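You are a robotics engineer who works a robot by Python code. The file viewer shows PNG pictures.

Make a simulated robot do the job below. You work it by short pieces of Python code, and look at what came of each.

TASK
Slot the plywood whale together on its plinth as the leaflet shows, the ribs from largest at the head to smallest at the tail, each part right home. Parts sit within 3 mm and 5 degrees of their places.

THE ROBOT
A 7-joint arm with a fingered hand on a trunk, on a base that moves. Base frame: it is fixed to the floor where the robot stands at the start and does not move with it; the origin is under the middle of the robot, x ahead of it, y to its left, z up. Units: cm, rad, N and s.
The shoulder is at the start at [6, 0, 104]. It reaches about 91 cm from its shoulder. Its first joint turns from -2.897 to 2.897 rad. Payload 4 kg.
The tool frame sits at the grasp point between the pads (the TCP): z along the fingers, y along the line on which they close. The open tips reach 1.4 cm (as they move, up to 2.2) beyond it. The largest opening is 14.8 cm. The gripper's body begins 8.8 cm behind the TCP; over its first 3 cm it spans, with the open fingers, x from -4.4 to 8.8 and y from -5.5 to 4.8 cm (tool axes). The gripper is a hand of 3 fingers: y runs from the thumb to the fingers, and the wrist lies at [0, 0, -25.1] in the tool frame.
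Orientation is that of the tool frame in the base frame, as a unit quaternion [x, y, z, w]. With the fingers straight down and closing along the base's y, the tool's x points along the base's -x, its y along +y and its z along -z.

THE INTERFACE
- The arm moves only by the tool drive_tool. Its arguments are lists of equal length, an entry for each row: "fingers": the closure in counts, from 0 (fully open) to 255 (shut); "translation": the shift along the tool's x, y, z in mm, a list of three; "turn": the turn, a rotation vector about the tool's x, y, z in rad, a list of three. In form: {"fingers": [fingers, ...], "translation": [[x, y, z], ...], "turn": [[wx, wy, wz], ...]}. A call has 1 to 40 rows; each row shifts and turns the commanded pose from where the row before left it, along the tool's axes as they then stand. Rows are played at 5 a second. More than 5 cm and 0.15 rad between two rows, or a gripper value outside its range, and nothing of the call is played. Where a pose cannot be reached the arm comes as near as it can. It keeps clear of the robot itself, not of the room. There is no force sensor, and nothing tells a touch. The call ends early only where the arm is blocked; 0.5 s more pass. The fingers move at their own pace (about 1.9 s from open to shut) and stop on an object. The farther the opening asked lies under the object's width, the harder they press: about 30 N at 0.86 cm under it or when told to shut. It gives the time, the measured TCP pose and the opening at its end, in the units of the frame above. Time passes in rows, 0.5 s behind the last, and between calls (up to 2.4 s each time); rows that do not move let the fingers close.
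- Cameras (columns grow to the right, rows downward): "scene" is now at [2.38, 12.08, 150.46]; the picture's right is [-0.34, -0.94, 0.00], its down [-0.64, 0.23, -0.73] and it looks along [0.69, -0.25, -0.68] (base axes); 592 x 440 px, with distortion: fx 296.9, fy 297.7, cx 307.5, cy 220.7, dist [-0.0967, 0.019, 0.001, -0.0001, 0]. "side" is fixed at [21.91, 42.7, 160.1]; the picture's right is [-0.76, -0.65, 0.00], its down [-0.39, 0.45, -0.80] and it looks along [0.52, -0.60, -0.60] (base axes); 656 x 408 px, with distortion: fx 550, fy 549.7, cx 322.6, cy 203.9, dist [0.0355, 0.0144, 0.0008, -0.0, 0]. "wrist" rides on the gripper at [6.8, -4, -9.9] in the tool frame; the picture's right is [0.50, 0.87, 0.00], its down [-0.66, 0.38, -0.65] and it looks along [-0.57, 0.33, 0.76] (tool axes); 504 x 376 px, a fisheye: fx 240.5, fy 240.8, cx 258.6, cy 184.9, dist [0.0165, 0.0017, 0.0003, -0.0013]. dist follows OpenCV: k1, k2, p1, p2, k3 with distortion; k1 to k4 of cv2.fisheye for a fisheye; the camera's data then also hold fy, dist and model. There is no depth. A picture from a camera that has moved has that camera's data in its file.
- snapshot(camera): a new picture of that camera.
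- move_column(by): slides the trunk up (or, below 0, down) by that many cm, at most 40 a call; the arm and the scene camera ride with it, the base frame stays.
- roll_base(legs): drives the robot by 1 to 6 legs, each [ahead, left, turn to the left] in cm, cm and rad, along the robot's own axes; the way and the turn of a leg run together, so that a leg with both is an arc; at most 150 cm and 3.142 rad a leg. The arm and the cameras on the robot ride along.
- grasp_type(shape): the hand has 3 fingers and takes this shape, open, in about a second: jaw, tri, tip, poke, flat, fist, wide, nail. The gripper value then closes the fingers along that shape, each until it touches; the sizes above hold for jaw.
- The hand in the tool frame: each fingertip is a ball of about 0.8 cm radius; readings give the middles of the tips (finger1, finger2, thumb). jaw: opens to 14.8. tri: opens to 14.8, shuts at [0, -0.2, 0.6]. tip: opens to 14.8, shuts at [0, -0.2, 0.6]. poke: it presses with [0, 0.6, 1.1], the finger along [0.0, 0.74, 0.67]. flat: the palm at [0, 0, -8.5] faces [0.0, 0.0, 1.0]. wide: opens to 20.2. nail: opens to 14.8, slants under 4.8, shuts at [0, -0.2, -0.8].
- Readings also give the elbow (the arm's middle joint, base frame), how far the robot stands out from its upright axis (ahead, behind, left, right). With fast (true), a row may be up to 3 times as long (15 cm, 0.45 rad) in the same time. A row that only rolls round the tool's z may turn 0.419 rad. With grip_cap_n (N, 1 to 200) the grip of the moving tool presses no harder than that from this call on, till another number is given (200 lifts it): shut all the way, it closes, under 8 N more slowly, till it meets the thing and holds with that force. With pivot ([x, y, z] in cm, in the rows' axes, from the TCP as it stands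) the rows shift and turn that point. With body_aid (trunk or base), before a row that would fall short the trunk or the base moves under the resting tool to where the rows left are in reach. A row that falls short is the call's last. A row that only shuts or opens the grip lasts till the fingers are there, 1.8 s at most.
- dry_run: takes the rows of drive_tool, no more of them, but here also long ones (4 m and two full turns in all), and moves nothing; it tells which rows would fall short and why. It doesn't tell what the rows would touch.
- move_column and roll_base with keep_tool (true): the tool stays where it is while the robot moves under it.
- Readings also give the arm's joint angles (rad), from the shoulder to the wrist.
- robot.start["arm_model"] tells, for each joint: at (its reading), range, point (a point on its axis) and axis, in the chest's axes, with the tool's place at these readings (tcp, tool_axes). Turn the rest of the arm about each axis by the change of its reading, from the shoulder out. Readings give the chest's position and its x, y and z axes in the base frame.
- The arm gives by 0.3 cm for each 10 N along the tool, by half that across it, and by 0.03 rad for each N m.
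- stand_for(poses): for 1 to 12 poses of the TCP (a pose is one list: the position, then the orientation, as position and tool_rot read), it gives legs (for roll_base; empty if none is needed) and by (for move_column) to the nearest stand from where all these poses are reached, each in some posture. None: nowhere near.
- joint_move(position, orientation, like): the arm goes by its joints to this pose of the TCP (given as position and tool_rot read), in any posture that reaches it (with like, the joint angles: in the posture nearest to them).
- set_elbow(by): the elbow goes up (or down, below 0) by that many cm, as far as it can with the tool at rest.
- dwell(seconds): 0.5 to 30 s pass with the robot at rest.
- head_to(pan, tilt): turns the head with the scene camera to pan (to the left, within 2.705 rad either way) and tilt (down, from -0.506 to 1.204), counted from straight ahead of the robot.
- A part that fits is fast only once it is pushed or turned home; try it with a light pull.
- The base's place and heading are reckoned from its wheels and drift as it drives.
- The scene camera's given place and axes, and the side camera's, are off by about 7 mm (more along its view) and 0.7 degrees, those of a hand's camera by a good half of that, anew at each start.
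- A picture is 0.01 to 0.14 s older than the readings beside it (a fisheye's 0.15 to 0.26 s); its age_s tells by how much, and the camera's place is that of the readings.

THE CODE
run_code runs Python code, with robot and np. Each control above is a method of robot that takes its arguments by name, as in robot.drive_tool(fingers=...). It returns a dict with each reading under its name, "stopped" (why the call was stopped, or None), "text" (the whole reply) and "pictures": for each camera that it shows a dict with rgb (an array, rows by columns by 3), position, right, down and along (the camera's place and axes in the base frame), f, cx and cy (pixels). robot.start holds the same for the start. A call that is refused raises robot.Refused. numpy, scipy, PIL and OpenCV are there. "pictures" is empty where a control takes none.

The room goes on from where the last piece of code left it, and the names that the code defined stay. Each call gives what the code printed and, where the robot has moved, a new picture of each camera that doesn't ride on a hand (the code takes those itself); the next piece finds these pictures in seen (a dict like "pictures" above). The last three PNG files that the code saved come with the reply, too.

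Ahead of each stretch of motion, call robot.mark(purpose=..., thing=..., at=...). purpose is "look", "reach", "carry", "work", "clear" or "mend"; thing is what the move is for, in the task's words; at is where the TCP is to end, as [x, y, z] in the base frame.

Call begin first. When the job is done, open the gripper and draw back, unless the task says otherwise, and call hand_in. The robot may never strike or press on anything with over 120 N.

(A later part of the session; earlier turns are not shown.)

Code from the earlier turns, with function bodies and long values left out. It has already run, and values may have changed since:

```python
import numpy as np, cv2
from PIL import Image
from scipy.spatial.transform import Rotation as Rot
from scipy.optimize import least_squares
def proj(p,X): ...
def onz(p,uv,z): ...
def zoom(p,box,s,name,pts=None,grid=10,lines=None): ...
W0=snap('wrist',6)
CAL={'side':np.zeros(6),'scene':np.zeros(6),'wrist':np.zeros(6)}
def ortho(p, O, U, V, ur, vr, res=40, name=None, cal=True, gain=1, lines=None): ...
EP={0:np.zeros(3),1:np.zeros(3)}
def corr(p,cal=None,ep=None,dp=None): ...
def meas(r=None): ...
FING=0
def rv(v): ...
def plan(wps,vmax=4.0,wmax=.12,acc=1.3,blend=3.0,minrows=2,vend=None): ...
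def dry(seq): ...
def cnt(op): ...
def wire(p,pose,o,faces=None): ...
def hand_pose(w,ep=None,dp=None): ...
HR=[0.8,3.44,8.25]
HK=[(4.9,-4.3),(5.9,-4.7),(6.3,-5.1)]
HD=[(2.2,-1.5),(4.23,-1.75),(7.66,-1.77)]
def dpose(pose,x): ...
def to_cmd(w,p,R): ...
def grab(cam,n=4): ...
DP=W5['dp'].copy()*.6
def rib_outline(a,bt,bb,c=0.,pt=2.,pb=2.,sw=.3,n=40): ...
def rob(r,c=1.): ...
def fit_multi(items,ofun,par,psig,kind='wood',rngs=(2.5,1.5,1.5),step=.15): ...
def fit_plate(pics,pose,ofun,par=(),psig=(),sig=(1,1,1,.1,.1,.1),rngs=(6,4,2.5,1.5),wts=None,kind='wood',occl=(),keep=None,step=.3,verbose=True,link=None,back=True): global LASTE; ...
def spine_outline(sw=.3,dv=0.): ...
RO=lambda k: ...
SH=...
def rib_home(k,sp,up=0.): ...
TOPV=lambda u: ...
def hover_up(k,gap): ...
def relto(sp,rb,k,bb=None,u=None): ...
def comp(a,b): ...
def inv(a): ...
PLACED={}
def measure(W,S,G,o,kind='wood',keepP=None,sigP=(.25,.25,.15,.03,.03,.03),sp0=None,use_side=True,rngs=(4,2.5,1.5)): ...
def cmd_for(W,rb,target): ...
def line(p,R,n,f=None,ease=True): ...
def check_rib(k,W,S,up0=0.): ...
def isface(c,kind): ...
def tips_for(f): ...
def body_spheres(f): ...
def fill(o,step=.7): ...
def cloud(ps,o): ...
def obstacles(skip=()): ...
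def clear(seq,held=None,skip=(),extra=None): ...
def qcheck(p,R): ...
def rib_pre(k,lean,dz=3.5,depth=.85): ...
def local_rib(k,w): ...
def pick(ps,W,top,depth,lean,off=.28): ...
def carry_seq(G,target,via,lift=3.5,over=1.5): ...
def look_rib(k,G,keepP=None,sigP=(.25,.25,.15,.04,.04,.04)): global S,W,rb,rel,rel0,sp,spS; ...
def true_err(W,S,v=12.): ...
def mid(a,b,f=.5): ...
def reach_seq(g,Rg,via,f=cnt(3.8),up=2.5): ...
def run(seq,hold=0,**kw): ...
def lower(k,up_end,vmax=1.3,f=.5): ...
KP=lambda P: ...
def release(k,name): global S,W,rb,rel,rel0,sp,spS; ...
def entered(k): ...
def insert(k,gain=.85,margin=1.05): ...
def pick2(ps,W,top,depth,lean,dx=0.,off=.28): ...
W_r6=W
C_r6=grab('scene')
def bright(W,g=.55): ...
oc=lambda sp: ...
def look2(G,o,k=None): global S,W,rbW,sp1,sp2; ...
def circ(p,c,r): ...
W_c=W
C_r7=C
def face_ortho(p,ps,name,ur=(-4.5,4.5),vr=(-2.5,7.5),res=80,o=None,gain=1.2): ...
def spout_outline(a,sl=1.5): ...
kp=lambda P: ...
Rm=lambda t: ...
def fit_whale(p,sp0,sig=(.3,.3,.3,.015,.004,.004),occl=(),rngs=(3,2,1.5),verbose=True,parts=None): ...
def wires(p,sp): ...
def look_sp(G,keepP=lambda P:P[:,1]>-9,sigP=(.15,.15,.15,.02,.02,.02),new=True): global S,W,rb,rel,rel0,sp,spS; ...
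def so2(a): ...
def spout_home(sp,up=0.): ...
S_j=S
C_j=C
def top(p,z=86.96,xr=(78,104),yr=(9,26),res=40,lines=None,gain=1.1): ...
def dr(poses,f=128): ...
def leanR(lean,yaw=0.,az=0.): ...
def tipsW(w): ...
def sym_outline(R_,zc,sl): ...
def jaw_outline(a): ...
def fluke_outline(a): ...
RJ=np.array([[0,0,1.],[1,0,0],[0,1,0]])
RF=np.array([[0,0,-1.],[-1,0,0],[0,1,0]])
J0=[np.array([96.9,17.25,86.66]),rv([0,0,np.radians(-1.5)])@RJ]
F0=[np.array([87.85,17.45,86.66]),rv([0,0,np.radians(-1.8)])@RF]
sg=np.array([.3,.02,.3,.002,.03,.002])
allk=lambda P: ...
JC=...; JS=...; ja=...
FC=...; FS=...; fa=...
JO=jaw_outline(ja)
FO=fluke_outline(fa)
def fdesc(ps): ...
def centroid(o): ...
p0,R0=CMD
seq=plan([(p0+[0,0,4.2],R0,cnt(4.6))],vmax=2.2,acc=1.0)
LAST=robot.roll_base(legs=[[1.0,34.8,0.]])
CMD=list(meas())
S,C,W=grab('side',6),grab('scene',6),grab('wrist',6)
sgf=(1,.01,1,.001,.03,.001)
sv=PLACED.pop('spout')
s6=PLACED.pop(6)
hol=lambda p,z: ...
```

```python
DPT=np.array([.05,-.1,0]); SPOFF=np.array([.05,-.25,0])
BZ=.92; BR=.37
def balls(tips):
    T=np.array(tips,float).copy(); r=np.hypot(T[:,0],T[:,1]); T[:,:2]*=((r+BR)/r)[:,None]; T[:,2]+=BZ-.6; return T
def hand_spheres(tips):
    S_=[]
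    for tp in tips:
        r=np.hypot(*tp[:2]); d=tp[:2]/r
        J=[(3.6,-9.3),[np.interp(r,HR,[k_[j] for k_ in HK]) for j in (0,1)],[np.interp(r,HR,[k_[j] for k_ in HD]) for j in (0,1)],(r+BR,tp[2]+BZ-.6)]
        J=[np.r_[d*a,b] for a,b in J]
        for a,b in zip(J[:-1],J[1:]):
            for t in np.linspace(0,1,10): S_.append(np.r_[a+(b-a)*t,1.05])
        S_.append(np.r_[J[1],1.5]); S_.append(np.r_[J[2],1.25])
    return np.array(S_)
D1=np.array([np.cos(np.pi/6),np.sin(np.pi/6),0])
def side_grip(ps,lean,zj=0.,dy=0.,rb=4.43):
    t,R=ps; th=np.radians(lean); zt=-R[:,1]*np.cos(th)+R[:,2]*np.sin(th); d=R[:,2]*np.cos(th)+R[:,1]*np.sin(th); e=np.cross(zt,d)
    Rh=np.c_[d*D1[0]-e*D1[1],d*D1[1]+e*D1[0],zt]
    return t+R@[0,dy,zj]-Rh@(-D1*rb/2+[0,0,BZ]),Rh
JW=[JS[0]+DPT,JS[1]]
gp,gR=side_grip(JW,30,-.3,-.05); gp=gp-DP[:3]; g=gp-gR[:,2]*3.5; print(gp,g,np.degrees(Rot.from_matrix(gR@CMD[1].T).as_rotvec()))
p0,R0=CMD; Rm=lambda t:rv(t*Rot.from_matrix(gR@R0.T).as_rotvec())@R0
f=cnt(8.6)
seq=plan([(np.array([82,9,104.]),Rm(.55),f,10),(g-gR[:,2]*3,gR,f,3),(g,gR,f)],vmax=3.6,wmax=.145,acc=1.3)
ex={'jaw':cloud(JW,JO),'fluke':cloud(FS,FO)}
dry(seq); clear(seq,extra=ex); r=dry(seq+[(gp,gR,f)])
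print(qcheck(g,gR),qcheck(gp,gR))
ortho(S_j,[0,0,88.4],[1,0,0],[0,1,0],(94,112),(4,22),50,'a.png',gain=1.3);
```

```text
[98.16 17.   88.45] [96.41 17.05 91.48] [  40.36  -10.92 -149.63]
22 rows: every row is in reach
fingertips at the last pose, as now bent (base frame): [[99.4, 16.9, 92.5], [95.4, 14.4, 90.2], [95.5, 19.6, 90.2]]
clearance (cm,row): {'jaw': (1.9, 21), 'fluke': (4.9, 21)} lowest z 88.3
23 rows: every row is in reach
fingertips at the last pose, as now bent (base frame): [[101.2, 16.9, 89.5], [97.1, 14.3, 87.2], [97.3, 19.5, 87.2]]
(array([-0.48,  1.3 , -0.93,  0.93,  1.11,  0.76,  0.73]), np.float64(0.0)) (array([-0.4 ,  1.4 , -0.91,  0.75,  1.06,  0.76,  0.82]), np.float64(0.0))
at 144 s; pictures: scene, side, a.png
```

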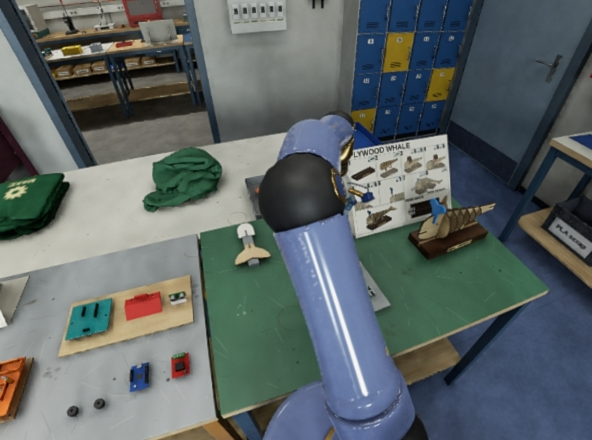

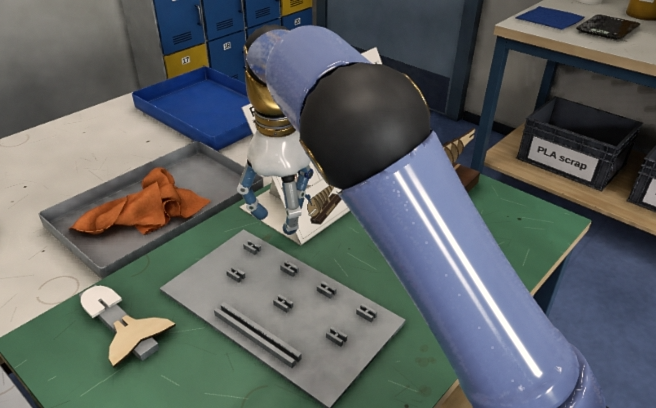

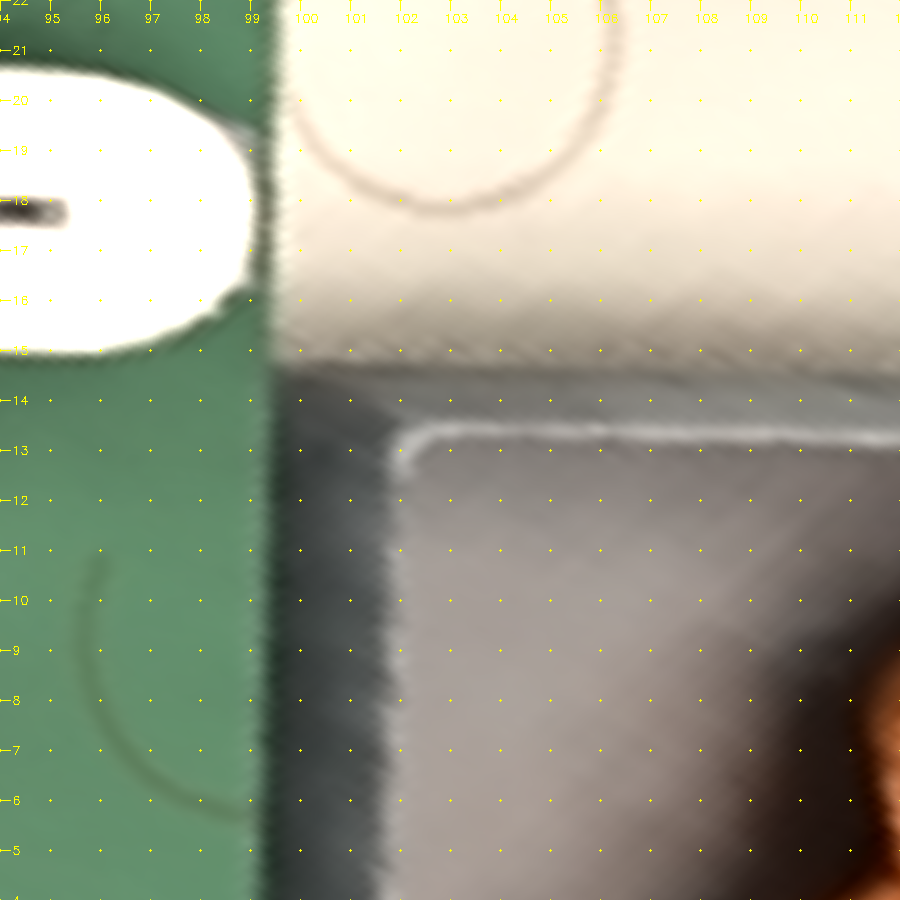

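```python
robot.mark(purpose='reach',thing='jaw',at=gp.tolist())
run(seq,hold=2)
S,W=grab('side',6),grab('wrist',6); S_l,W_l=S,W
Jw,_=fit_plate([W],JW,lambda a:JO,sig=(.4,.15,.4,.005,.03,.005),rngs=(6,4,2.5,1.5),step=.12,kind='white'); print(fdesc(Jw))
zoom(W,(100,0,420,260),4,'a.png',lines=wire(W,Jw,JO)+[circ(W,c,1.) for c in balls(W['tips'])@hand_pose(W)[1].T+hand_pose(W)[0]])
zoom(S,(40,200,220,380),6,'b.png',lines=wire(S,JS,JO)+[circ(S,c-DPT,1.) for c in balls(W['tips'])@hand_pose(W)[1].T+hand_pose(W)[0]])
```

```text
t 148.4 pos [96.27 16.92 91.39] err [-0.14 -0.13 -0.09] rot err [0.01 0.03 0.13] open 8.46 stopped None
 tips [[4.31, 2.45, 0.59], [-4.46, 2.47, 0.64], [0.05, -5.17, 0.61]] q [-0.511, 1.333, -1.03, 0.944, 1.225, 0.799, 0.691] chest [16.12, 9.63, 113.81]
d [-0.6  -0.09 -0.05] [-0.02 -0.01  0.04] sd [0.01 0.03 0.01] [0.26 0.21 0.25] par [] [(267, 0.1)]
(array([96.9 , 16.52, 86.57]), 'az', np.float64(-1.6), 'pitch', np.float64(0.03), 'roll', np.float64(0.04))
at 148 s; pictures: scene, side, a.png, b.png
```

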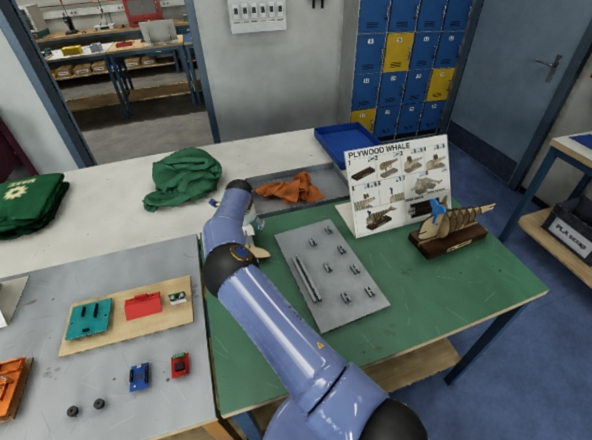

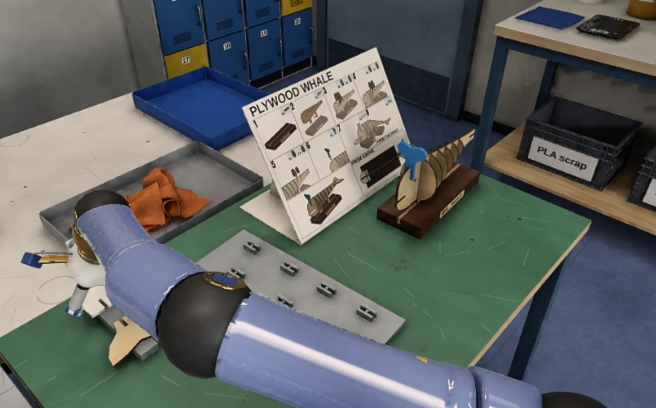

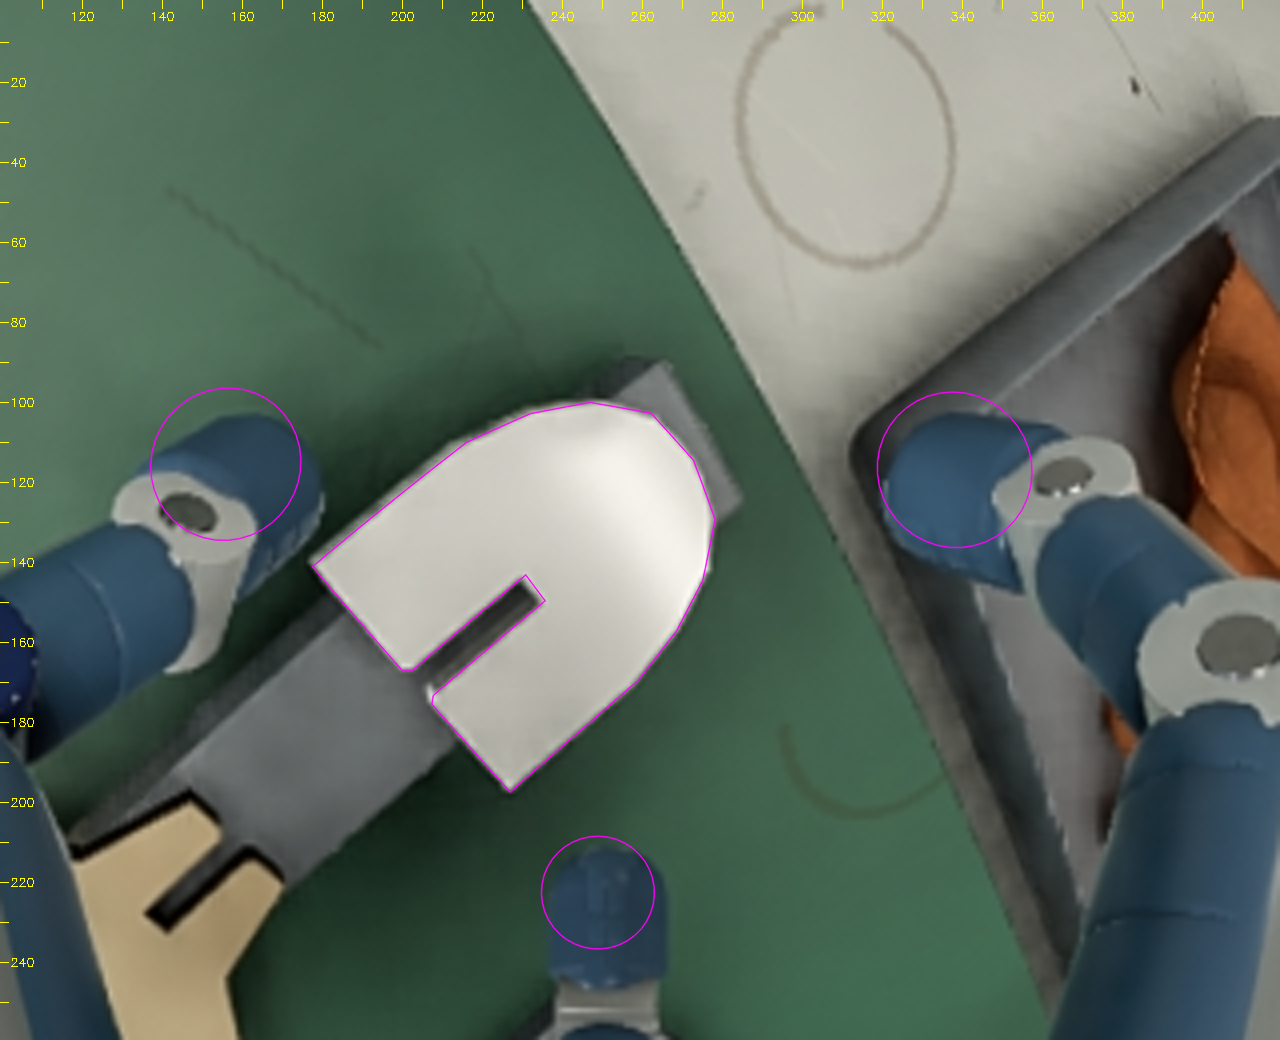

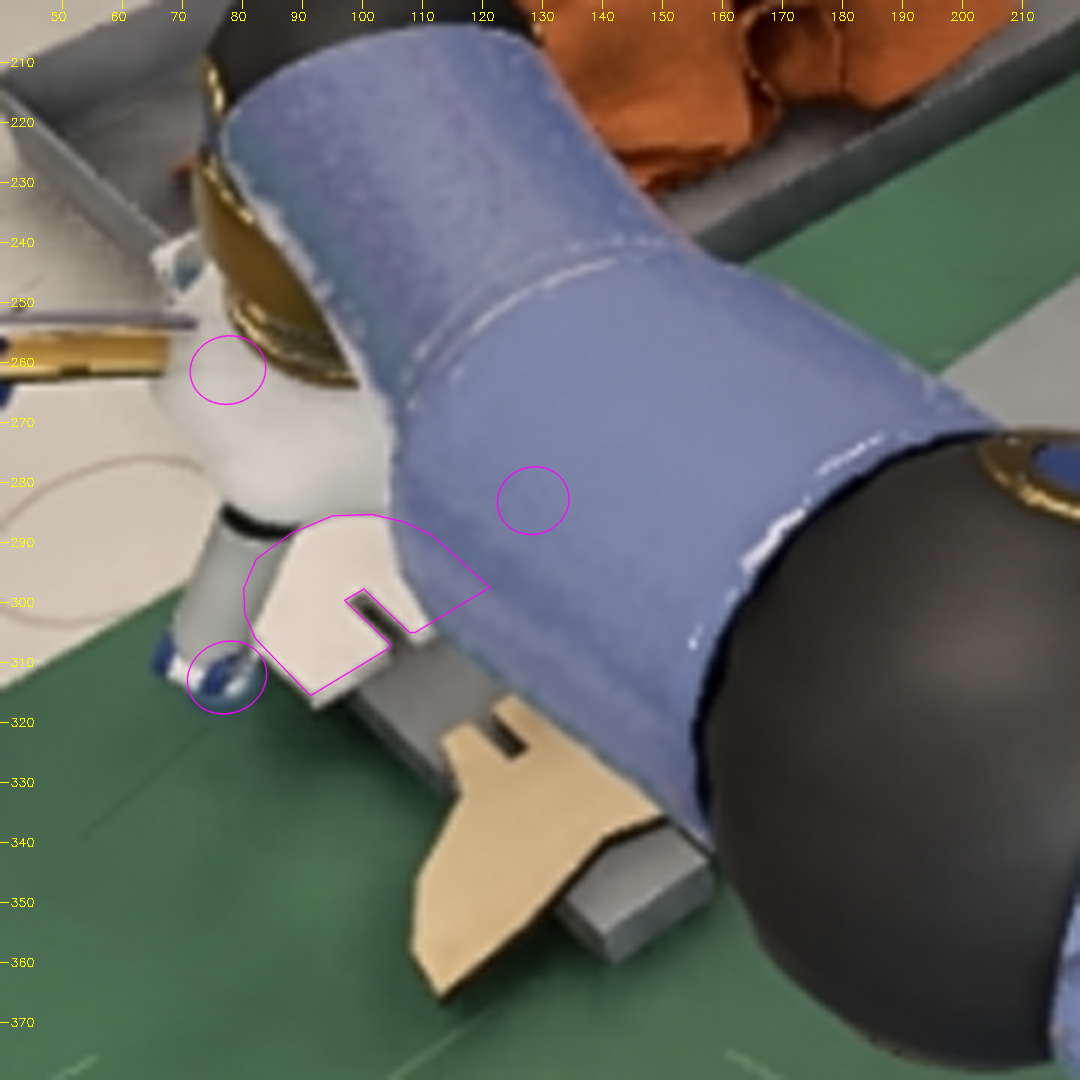

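```python
from scipy.ndimage import map_coordinates
def tool_cam(w):
    q=corr(w); t,R=hand_pose(w); q=dict(q); q['position']=R.T@(q['position']-t); q['right'],q['down'],q['along']=[R.T@np.array(q[k_]) for k_ in ('right','down','along')]; return q
obs=[(W_l,[(340,122.5),(251.3,226.3),(162.5,121)]),(W_r6,[(299.5,140),(251.7,202.2),(202,139.5)])]
def fb(x):
    out=[]
    for w,uv in obs:
        q=tool_cam(w); r=np.hypot(w['tips'][:,0],w['tips'][:,1]).mean(); T=np.array([[.866,.5,0],[-.866,.5,0],[0,-1,0]])*(r+x[3])+x[:3]
        out.append((proj(q,T)-uv).ravel())
    return np.concatenate(out)
s=least_squares(fb,[0,0,.9,.3]); print(s.x,s.fun.round(1),np.sqrt(np.diag(np.linalg.inv(s.jac.T@s.jac))))
for w,uv in obs: q=tool_cam(w); print(q['position'],onz(q,np.array(uv),.92).round(2),w['tips'])
print(CAL['wrist'])
def circT(w,c,r):
    t,R=hand_pose(w); return circ(w,t+R@c,r)
def ballsW(w,x):
    r=np.hypot(w['tips'][:,0],w['tips'][:,1]); d=w['tips'][:,:2]/r[:,None]; return np.c_[d*(r+x[3])[:,None]+x[:2],w['tips'][:,2]-.6+x[2]]
zoom(bright(W_l,.7),(120,80,380,260),5,'a.png',lines=[circT(W_l,c,.97) for c in ballsW(W_l,s.x)])
zoom(bright(W0,.8),(70,60,440,300),3,'b.png',lines=[circT(W0,c,.97) for c in ballsW(W0,s.x)])
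zoom(bright(W_c,.7),(180,110,330,215),8,'c.png',lines=[circT(W_c,c,.97) for c in ballsW(W_c,s.x)])
```

```text
[-0.32  0.32  1.15  0.41] [ 0.4 -0.4  0.9 -1.6 -0.8  1.3  0.4  0.2 -0.1 -0.9 -0.6  0.7] [0.15 0.08 0.24 0.09]
[  6.86  -3.32 -10.04] [[ 4.44  2.93  0.92]
 [-5.01  2.97  0.92]
 [-0.08 -5.1   0.92]] [[ 4.31  2.45  0.59]
 [-4.46  2.47  0.64]
 [ 0.05 -5.17  0.61]]
[  6.86  -3.32 -10.03] [[ 2.44  1.73  0.92]
 [-2.86  1.8   0.92]
 [-0.12 -2.76  0.92]] [[ 2.24  1.31  0.58]
 [-2.33  1.39  0.56]
 [ 0.   -2.72  0.66]]
[ 0.57  0.26  0.18  0.   -0.    0.  ]
at 148 s; pictures: a.png, b.png, c.png
```

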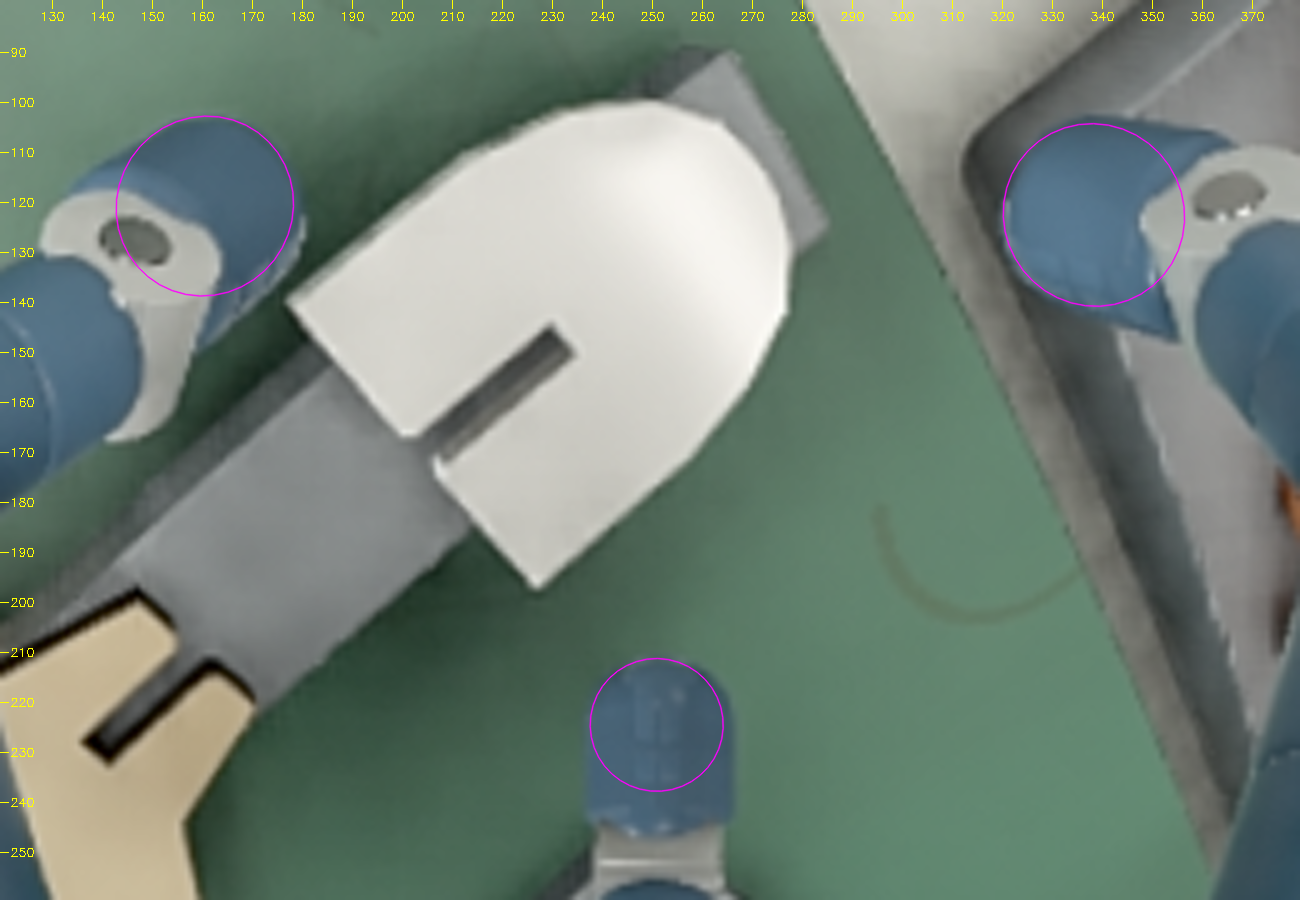

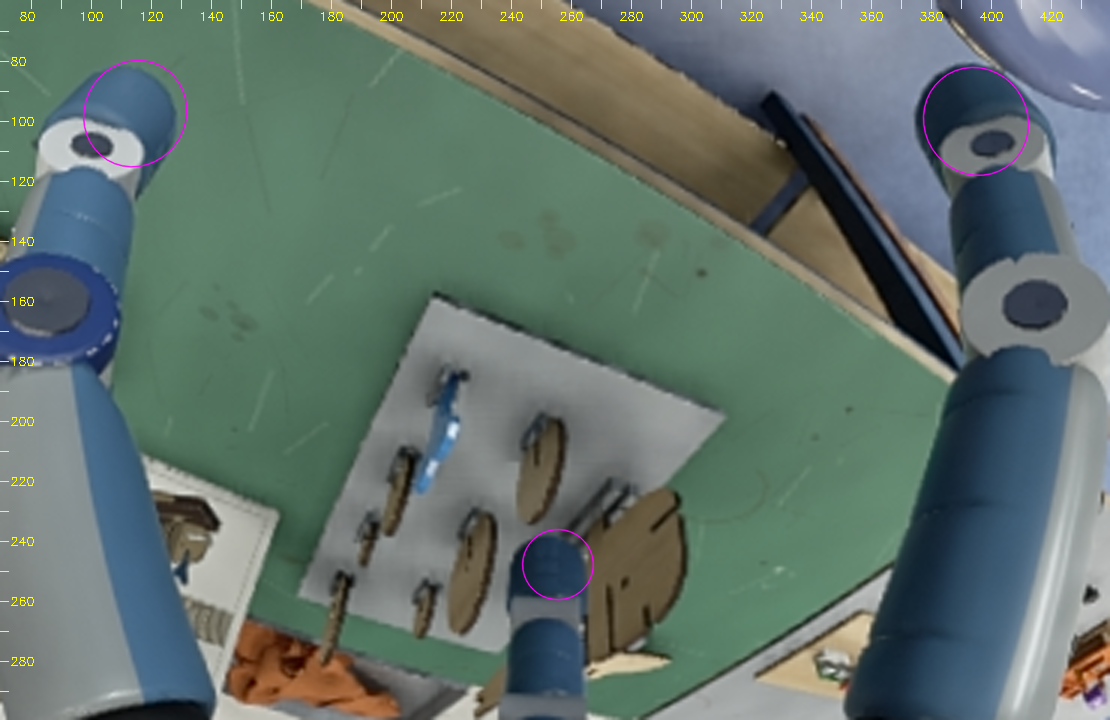

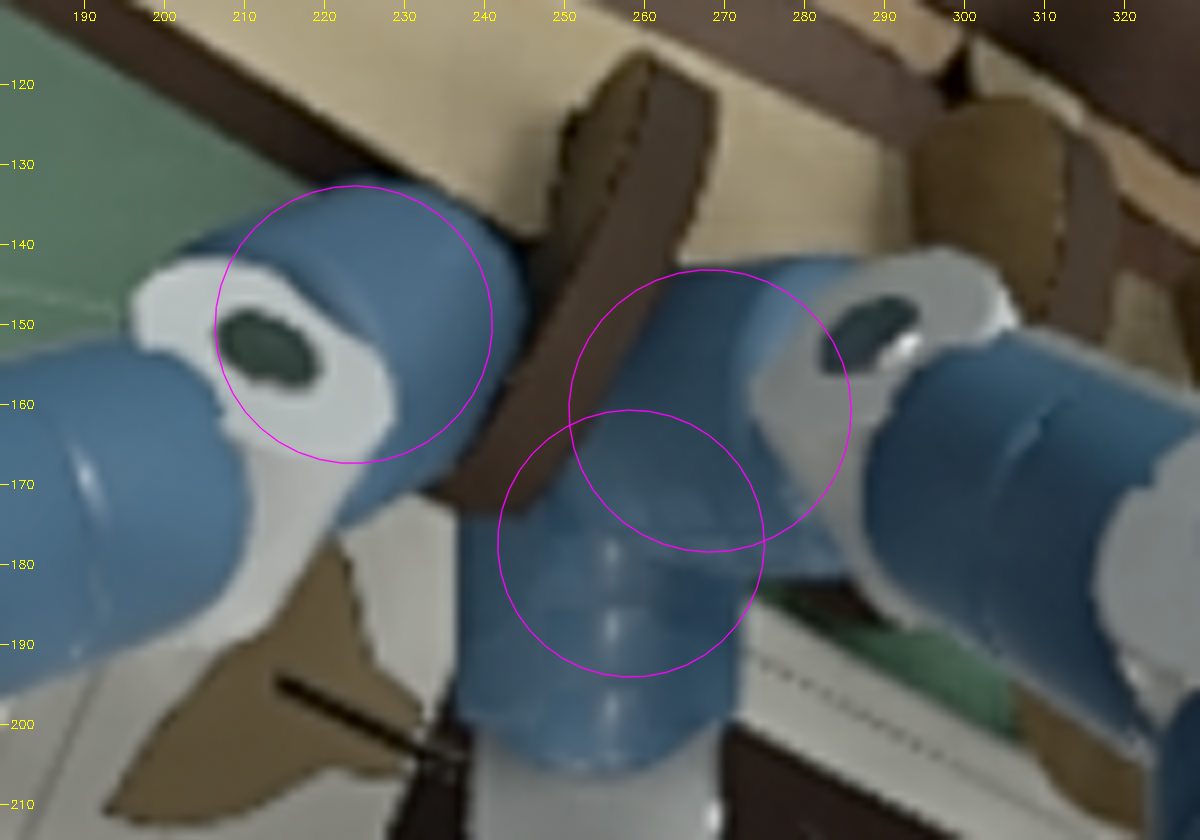

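```python
HO=np.array([-.17,.26,0]); BZ=.9; BR=.35
def ballsH(w): return balls(w['tips'])+HO
def side_grip(ps,lean,zj=0.,dy=0.,rb=4.43):
    t,R=ps; th=np.radians(lean); zt=-R[:,1]*np.cos(th)+R[:,2]*np.sin(th); d=R[:,2]*np.cos(th)+R[:,1]*np.sin(th); e=np.cross(zt,d)
    Rh=np.c_[d*D1[0]-e*D1[1],d*D1[1]+e*D1[0],zt]
    return t+R@[0,dy,zj]-Rh@(-D1*rb/2+[0,0,BZ]+HO),Rh
gp,gR=side_grip(Jw,30,-.3,-.08); p,R=to_cmd(W,gp,gR); print(p,p-CMD[0])
seq=plan([(p,R,cnt(8.3))],vmax=1.5,acc=.7)
run(seq,hold=2)
S,W=grab('side',6),grab('wrist',6)
Jw2,_=fit_plate([W],Jw,lambda a:JO,sig=(.4,.15,.4,.005,.03,.005),rngs=(4,2.5,1.5),step=.12,kind='white'); print(fdesc(Jw2))
t,Rh=hand_pose(W); B=ballsH(W)@Rh.T+t; print('balls in jaw frame',(B-Jw2[0])@Jw2[1])
zoom(W,(120,60,380,280),5,'a.png',lines=wire(W,Jw2,JO)+[circ(W,c,1.) for c in B])
```

```text
[98.26 16.82 88.48] [ 1.85 -0.23 -3.  ]
t 149.9 pos [98.25 16.73 88.5 ] err [-0.01 -0.09  0.02] rot err [0.04 0.03 0.19] open 8.38 stopped None
 tips [[4.28, 2.46, 0.53], [-4.34, 2.56, 0.57], [-0.05, -5.02, 0.56]] q [-0.424, 1.436, -1.03, 0.749, 1.203, 0.806, 0.787] chest [16.11, 9.63, 113.81]
d [0.1  0.14 0.02] [0.01 0.04 0.1 ] sd [0.01 0.02 0.01] [0.25 0.19 0.23] par [] [(271, 0.14)]
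(array([96.92, 16.62, 86.71]), 'az', np.float64(-1.56), 'pitch', np.float64(0.02), 'roll', np.float64(0.14))
balls in jaw frame [[-0.09  3.68  6.26]
 [-4.8  -0.32 -0.59]
 [ 4.52 -0.36 -0.67]]
at 150 s; pictures: scene, side, a.png
```

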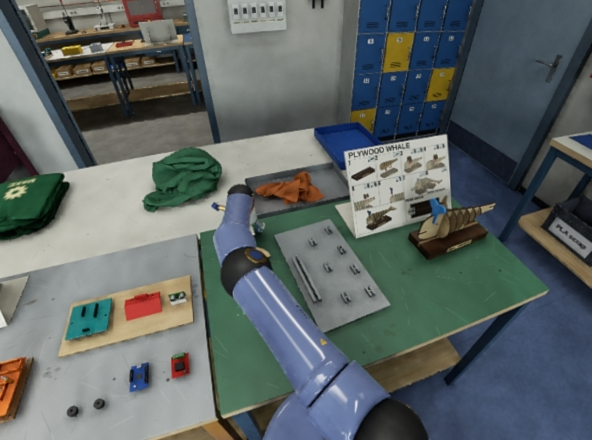

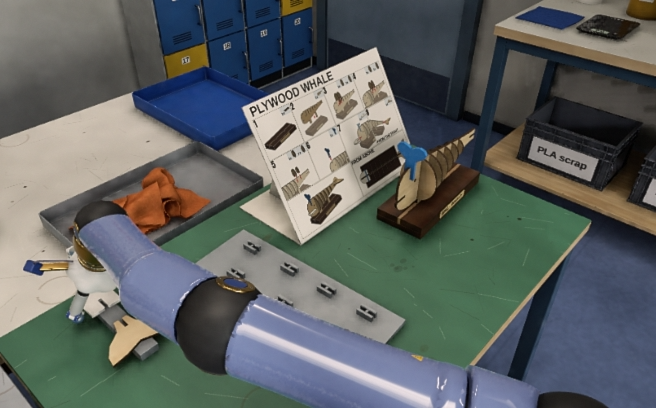

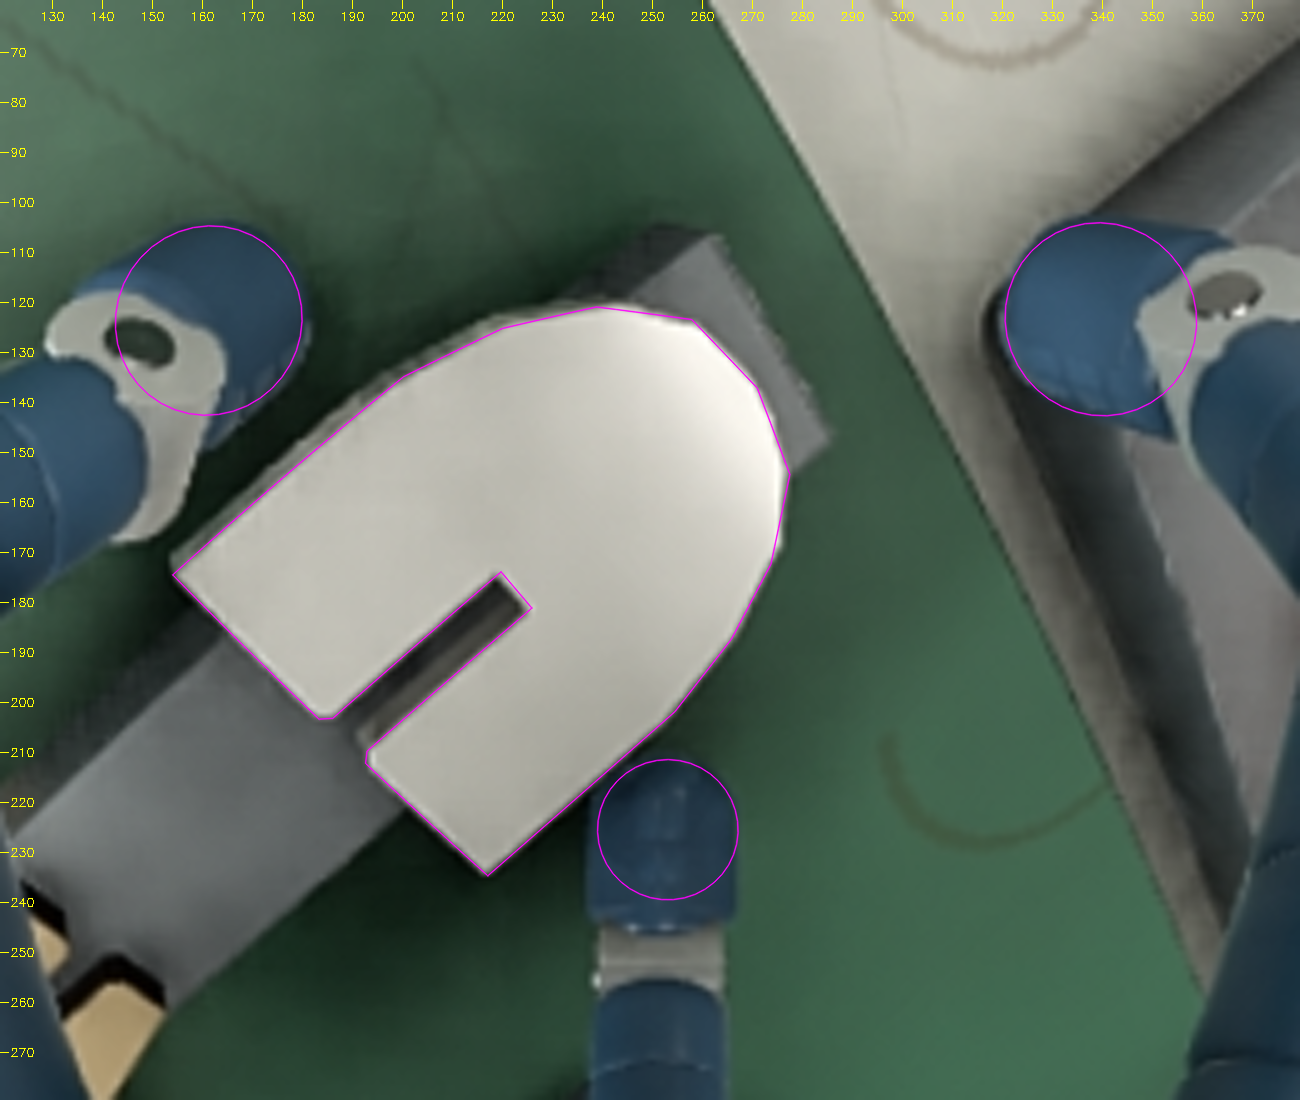

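```python
p0,R0=CMD; p1=p0+[0,.1,0]
run([(p1,R0,cnt(7.2)),(p1,R0,cnt(6.4)),(p1,R0,cnt(5.6))],hold=1)
W=grab('wrist',6)
def jfit(W,ps,sig=(.3,.2,.3,.04,.04,.04),keep=None,occl=(),rngs=(6,4,2.5,1.5)):
    J,_=fit_plate([W],ps,lambda a:JO,sig=sig,rngs=rngs,step=.1,kind='white',keep=keep,occl=occl); print(fdesc(J))
    t,Rh=hand_pose(W); B=ballsH(W)@Rh.T+t; print('balls in jaw frame',((B-J[0])@J[1]).round(2).tolist())
    zoom(W,(120,60,380,280),5,'a.png',lines=wire(W,J,JO)+[circ(W,c,1.) for c in B]); return J
Jw3=jfit(W,Jw2)
```

```text
t 151.8 pos [98.37 16.77 88.35] err [ 0.11 -0.15 -0.13] rot err [0.04 0.03 0.19] open 5.39 stopped None
 tips [[1.85, 1.1, 0.24], [-3.15, 2.15, 0.63], [0.02, -3.69, 0.58]] q [-0.422, 1.44, -1.03, 0.744, 1.201, 0.808, 0.792] chest [16.12, 9.63, 113.81]
d [-0.16 -0.37  0.41] [5.52 6.27 3.52] sd [0.02 0.05 0.01] [0.9  0.3  0.91] par [] [(151, 0.33)]
(array([97.33, 16.45, 86.34]), 'az', np.float64(4.91), 'pitch', np.float64(-5.28), 'roll', np.float64(3.95))
balls in jaw frame [[-0.06, 3.15, 3.03], [-3.55, 0.53, -0.64], [3.68, 0.05, -0.03]]
at 152 s; pictures: scene, side, a.png
```

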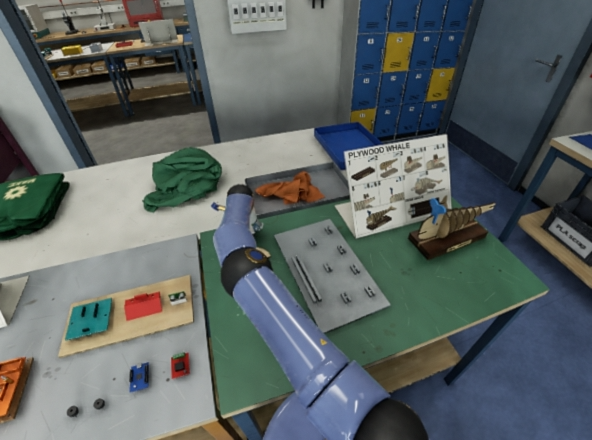

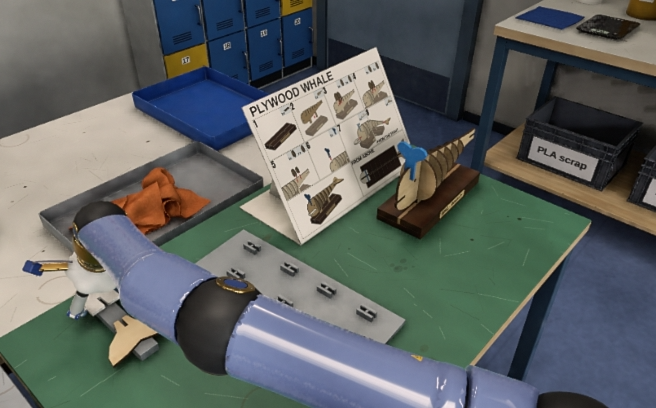

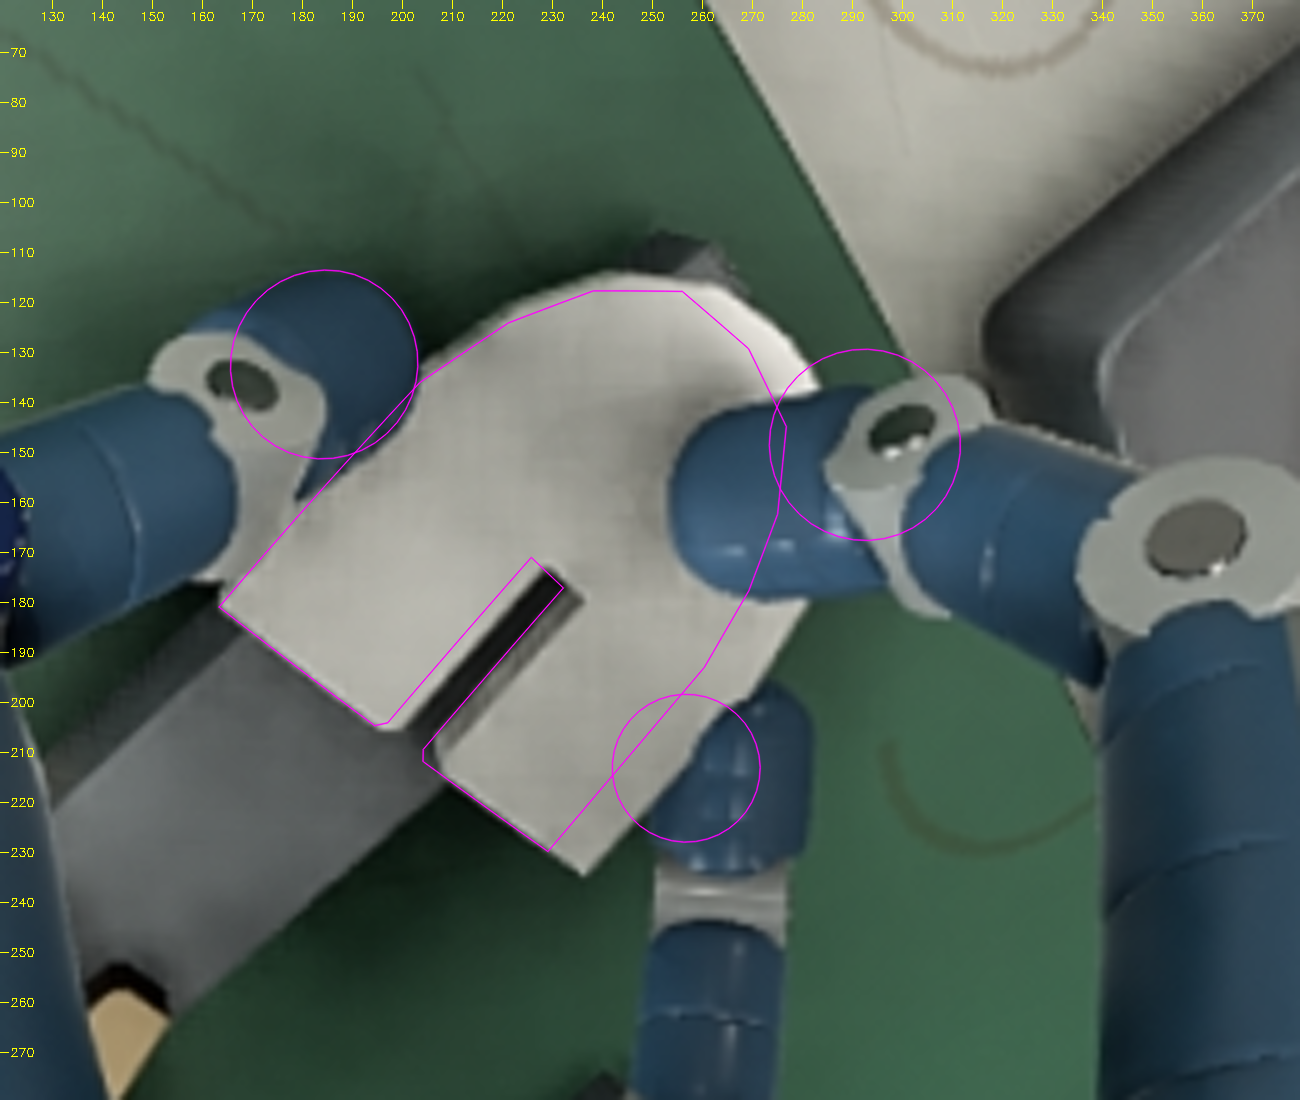

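```python
r=robot.snapshot(camera='wrist'); print(r['text'])
W=grab('wrist',6); print(W['tips'],W['read'].get('fingertips'))
zoom(bright(W,.8),(120,60,380,280),5,'a.png')
```

```text
taken
[[ 1.85  1.1   0.24]
 [-3.15  2.15  0.63]
 [ 0.02 -3.69  0.58]] None
at 152 s; pictures: a.png
```

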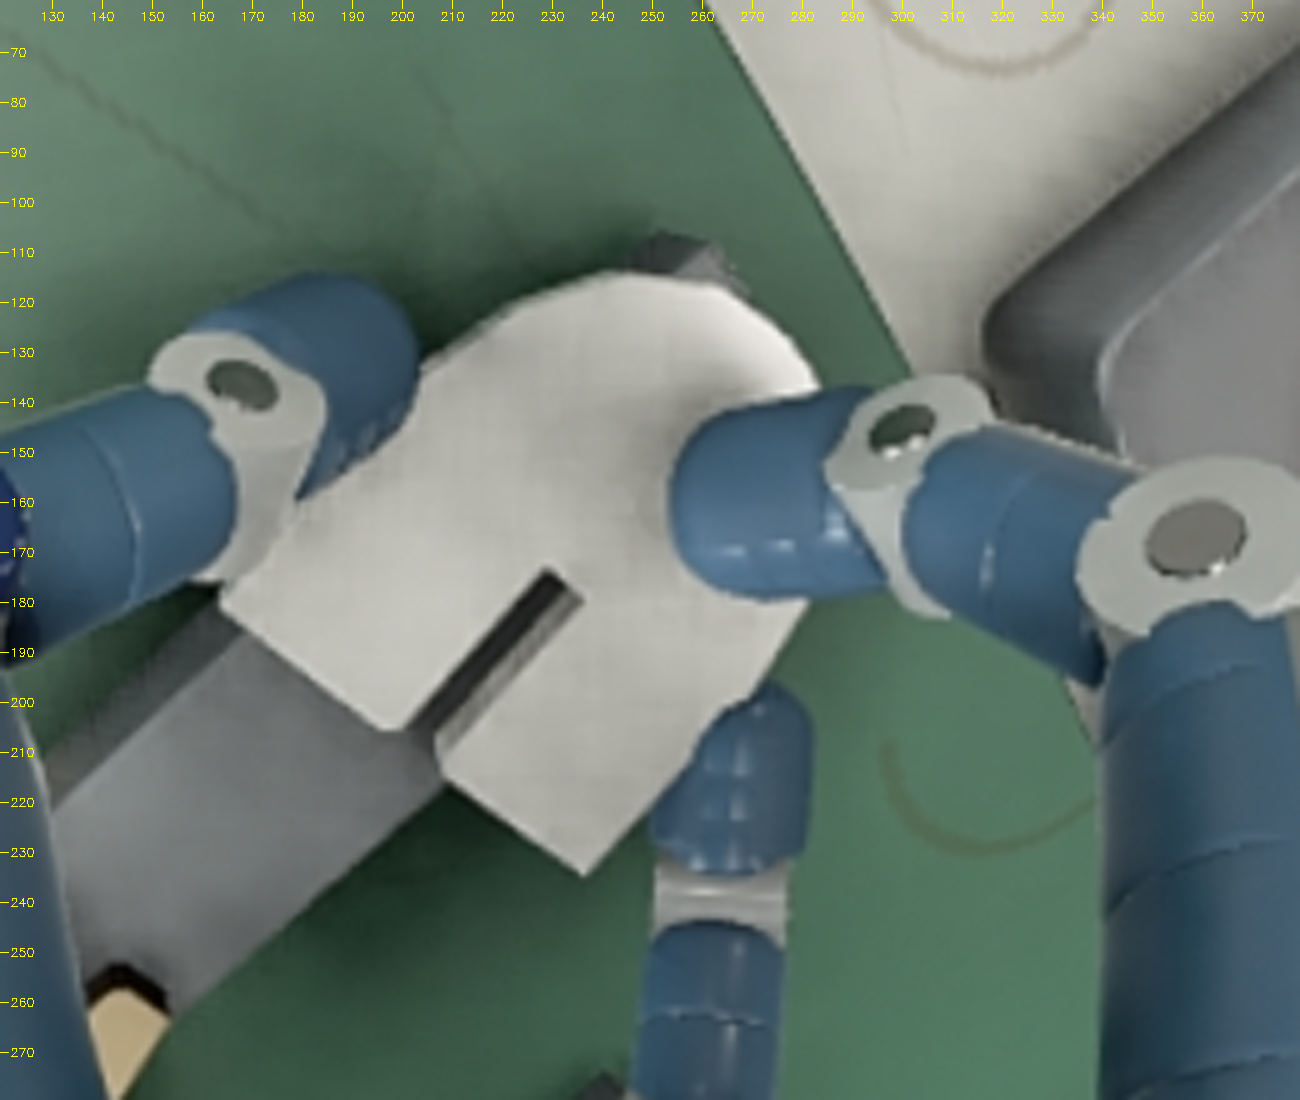

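```python
r=robot.dry_run(fingers=[FING],translation=[[0,0,0]],turn=[[0,0,0]]); print(r['text']); print([k_ for k_ in r])
key=[k_ for k_ in r if 'fingertips' in k_]
if key:
    Tw=np.array(r[key[0]],float); print((Tw-CMD[0])@CMD[1])
# manual corners of the jaw's top face in the wrist picture
o_=JO; pts={'rearL':([2.85,.3,-2.69],(163.3,181)),'rearR':([-2.85,.3,-2.69],(236.5,234.5)),'slotL':([.31,.3,0],(229,173)),'slotR':([-.31,.3,0],(236.5,179.5))}
q=corr(W)
def fm(x):
    ps=dpose(Jw2,x); return np.r_[(proj(q,np.array([v[0] for v in pts.values()])@ps[1].T+ps[0])-[v[1] for v in pts.values()]).ravel(),x[[1]]/.2,x[[3,5]]/.04]
s=least_squares(fm,np.zeros(6)); print(s.fun.round(1)); J_=dpose(Jw2,s.x); print(fdesc(J_))
W['tips']=np.array([[.6,.6,.1],[-3.1,2.4,.6],[0,-3.69,.58]]) if not key else (Tw-CMD[0])@CMD[1]
Jw3=jfit(W,J_,sig=(.2,.2,.2,.06,.04,.06),rngs=(3,2,1.5))
```

```text
every row is in reach
fingertips at the last pose, as now bent (base frame): [[100.2, 16.7, 89.4], [97.0, 13.4, 87.1], [97.1, 20.1, 87.0]]
['stopped', 'text', 'every row is in reach', 'fingertips at the last pose, as now bent (base frame)', 'pictures']
[[ 1.77  1.22  0.18]
 [-3.25  2.23  0.61]
 [-0.01 -3.64  0.65]]
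[ 0.5  0.8 -1.1 -0.4  0.3 -0.3  0.1 -0.3  0.9  0.3 -1.6]
(array([97.44, 16.44, 86.89]), 'az', np.float64(6.67), 'pitch', np.float64(-0.83), 'roll', np.float64(-3.56))
d [0.1  0.23 0.05] [-1.54  0.32 -2.09] sd [0.01 0.03 0.01] [0.71 0.28 0.55] par [] [(203, 0.1)]
(array([97.49, 16.56, 87.12]), 'az', np.float64(7.11), 'pitch', np.float64(0.67), 'roll', np.float64(-5.65))
balls in jaw frame [[-0.85, 2.01, 3.09], [-3.69, -0.79, -0.99], [3.54, -0.19, -0.02]]
at 152 s; pictures: scene, side, a.png
```

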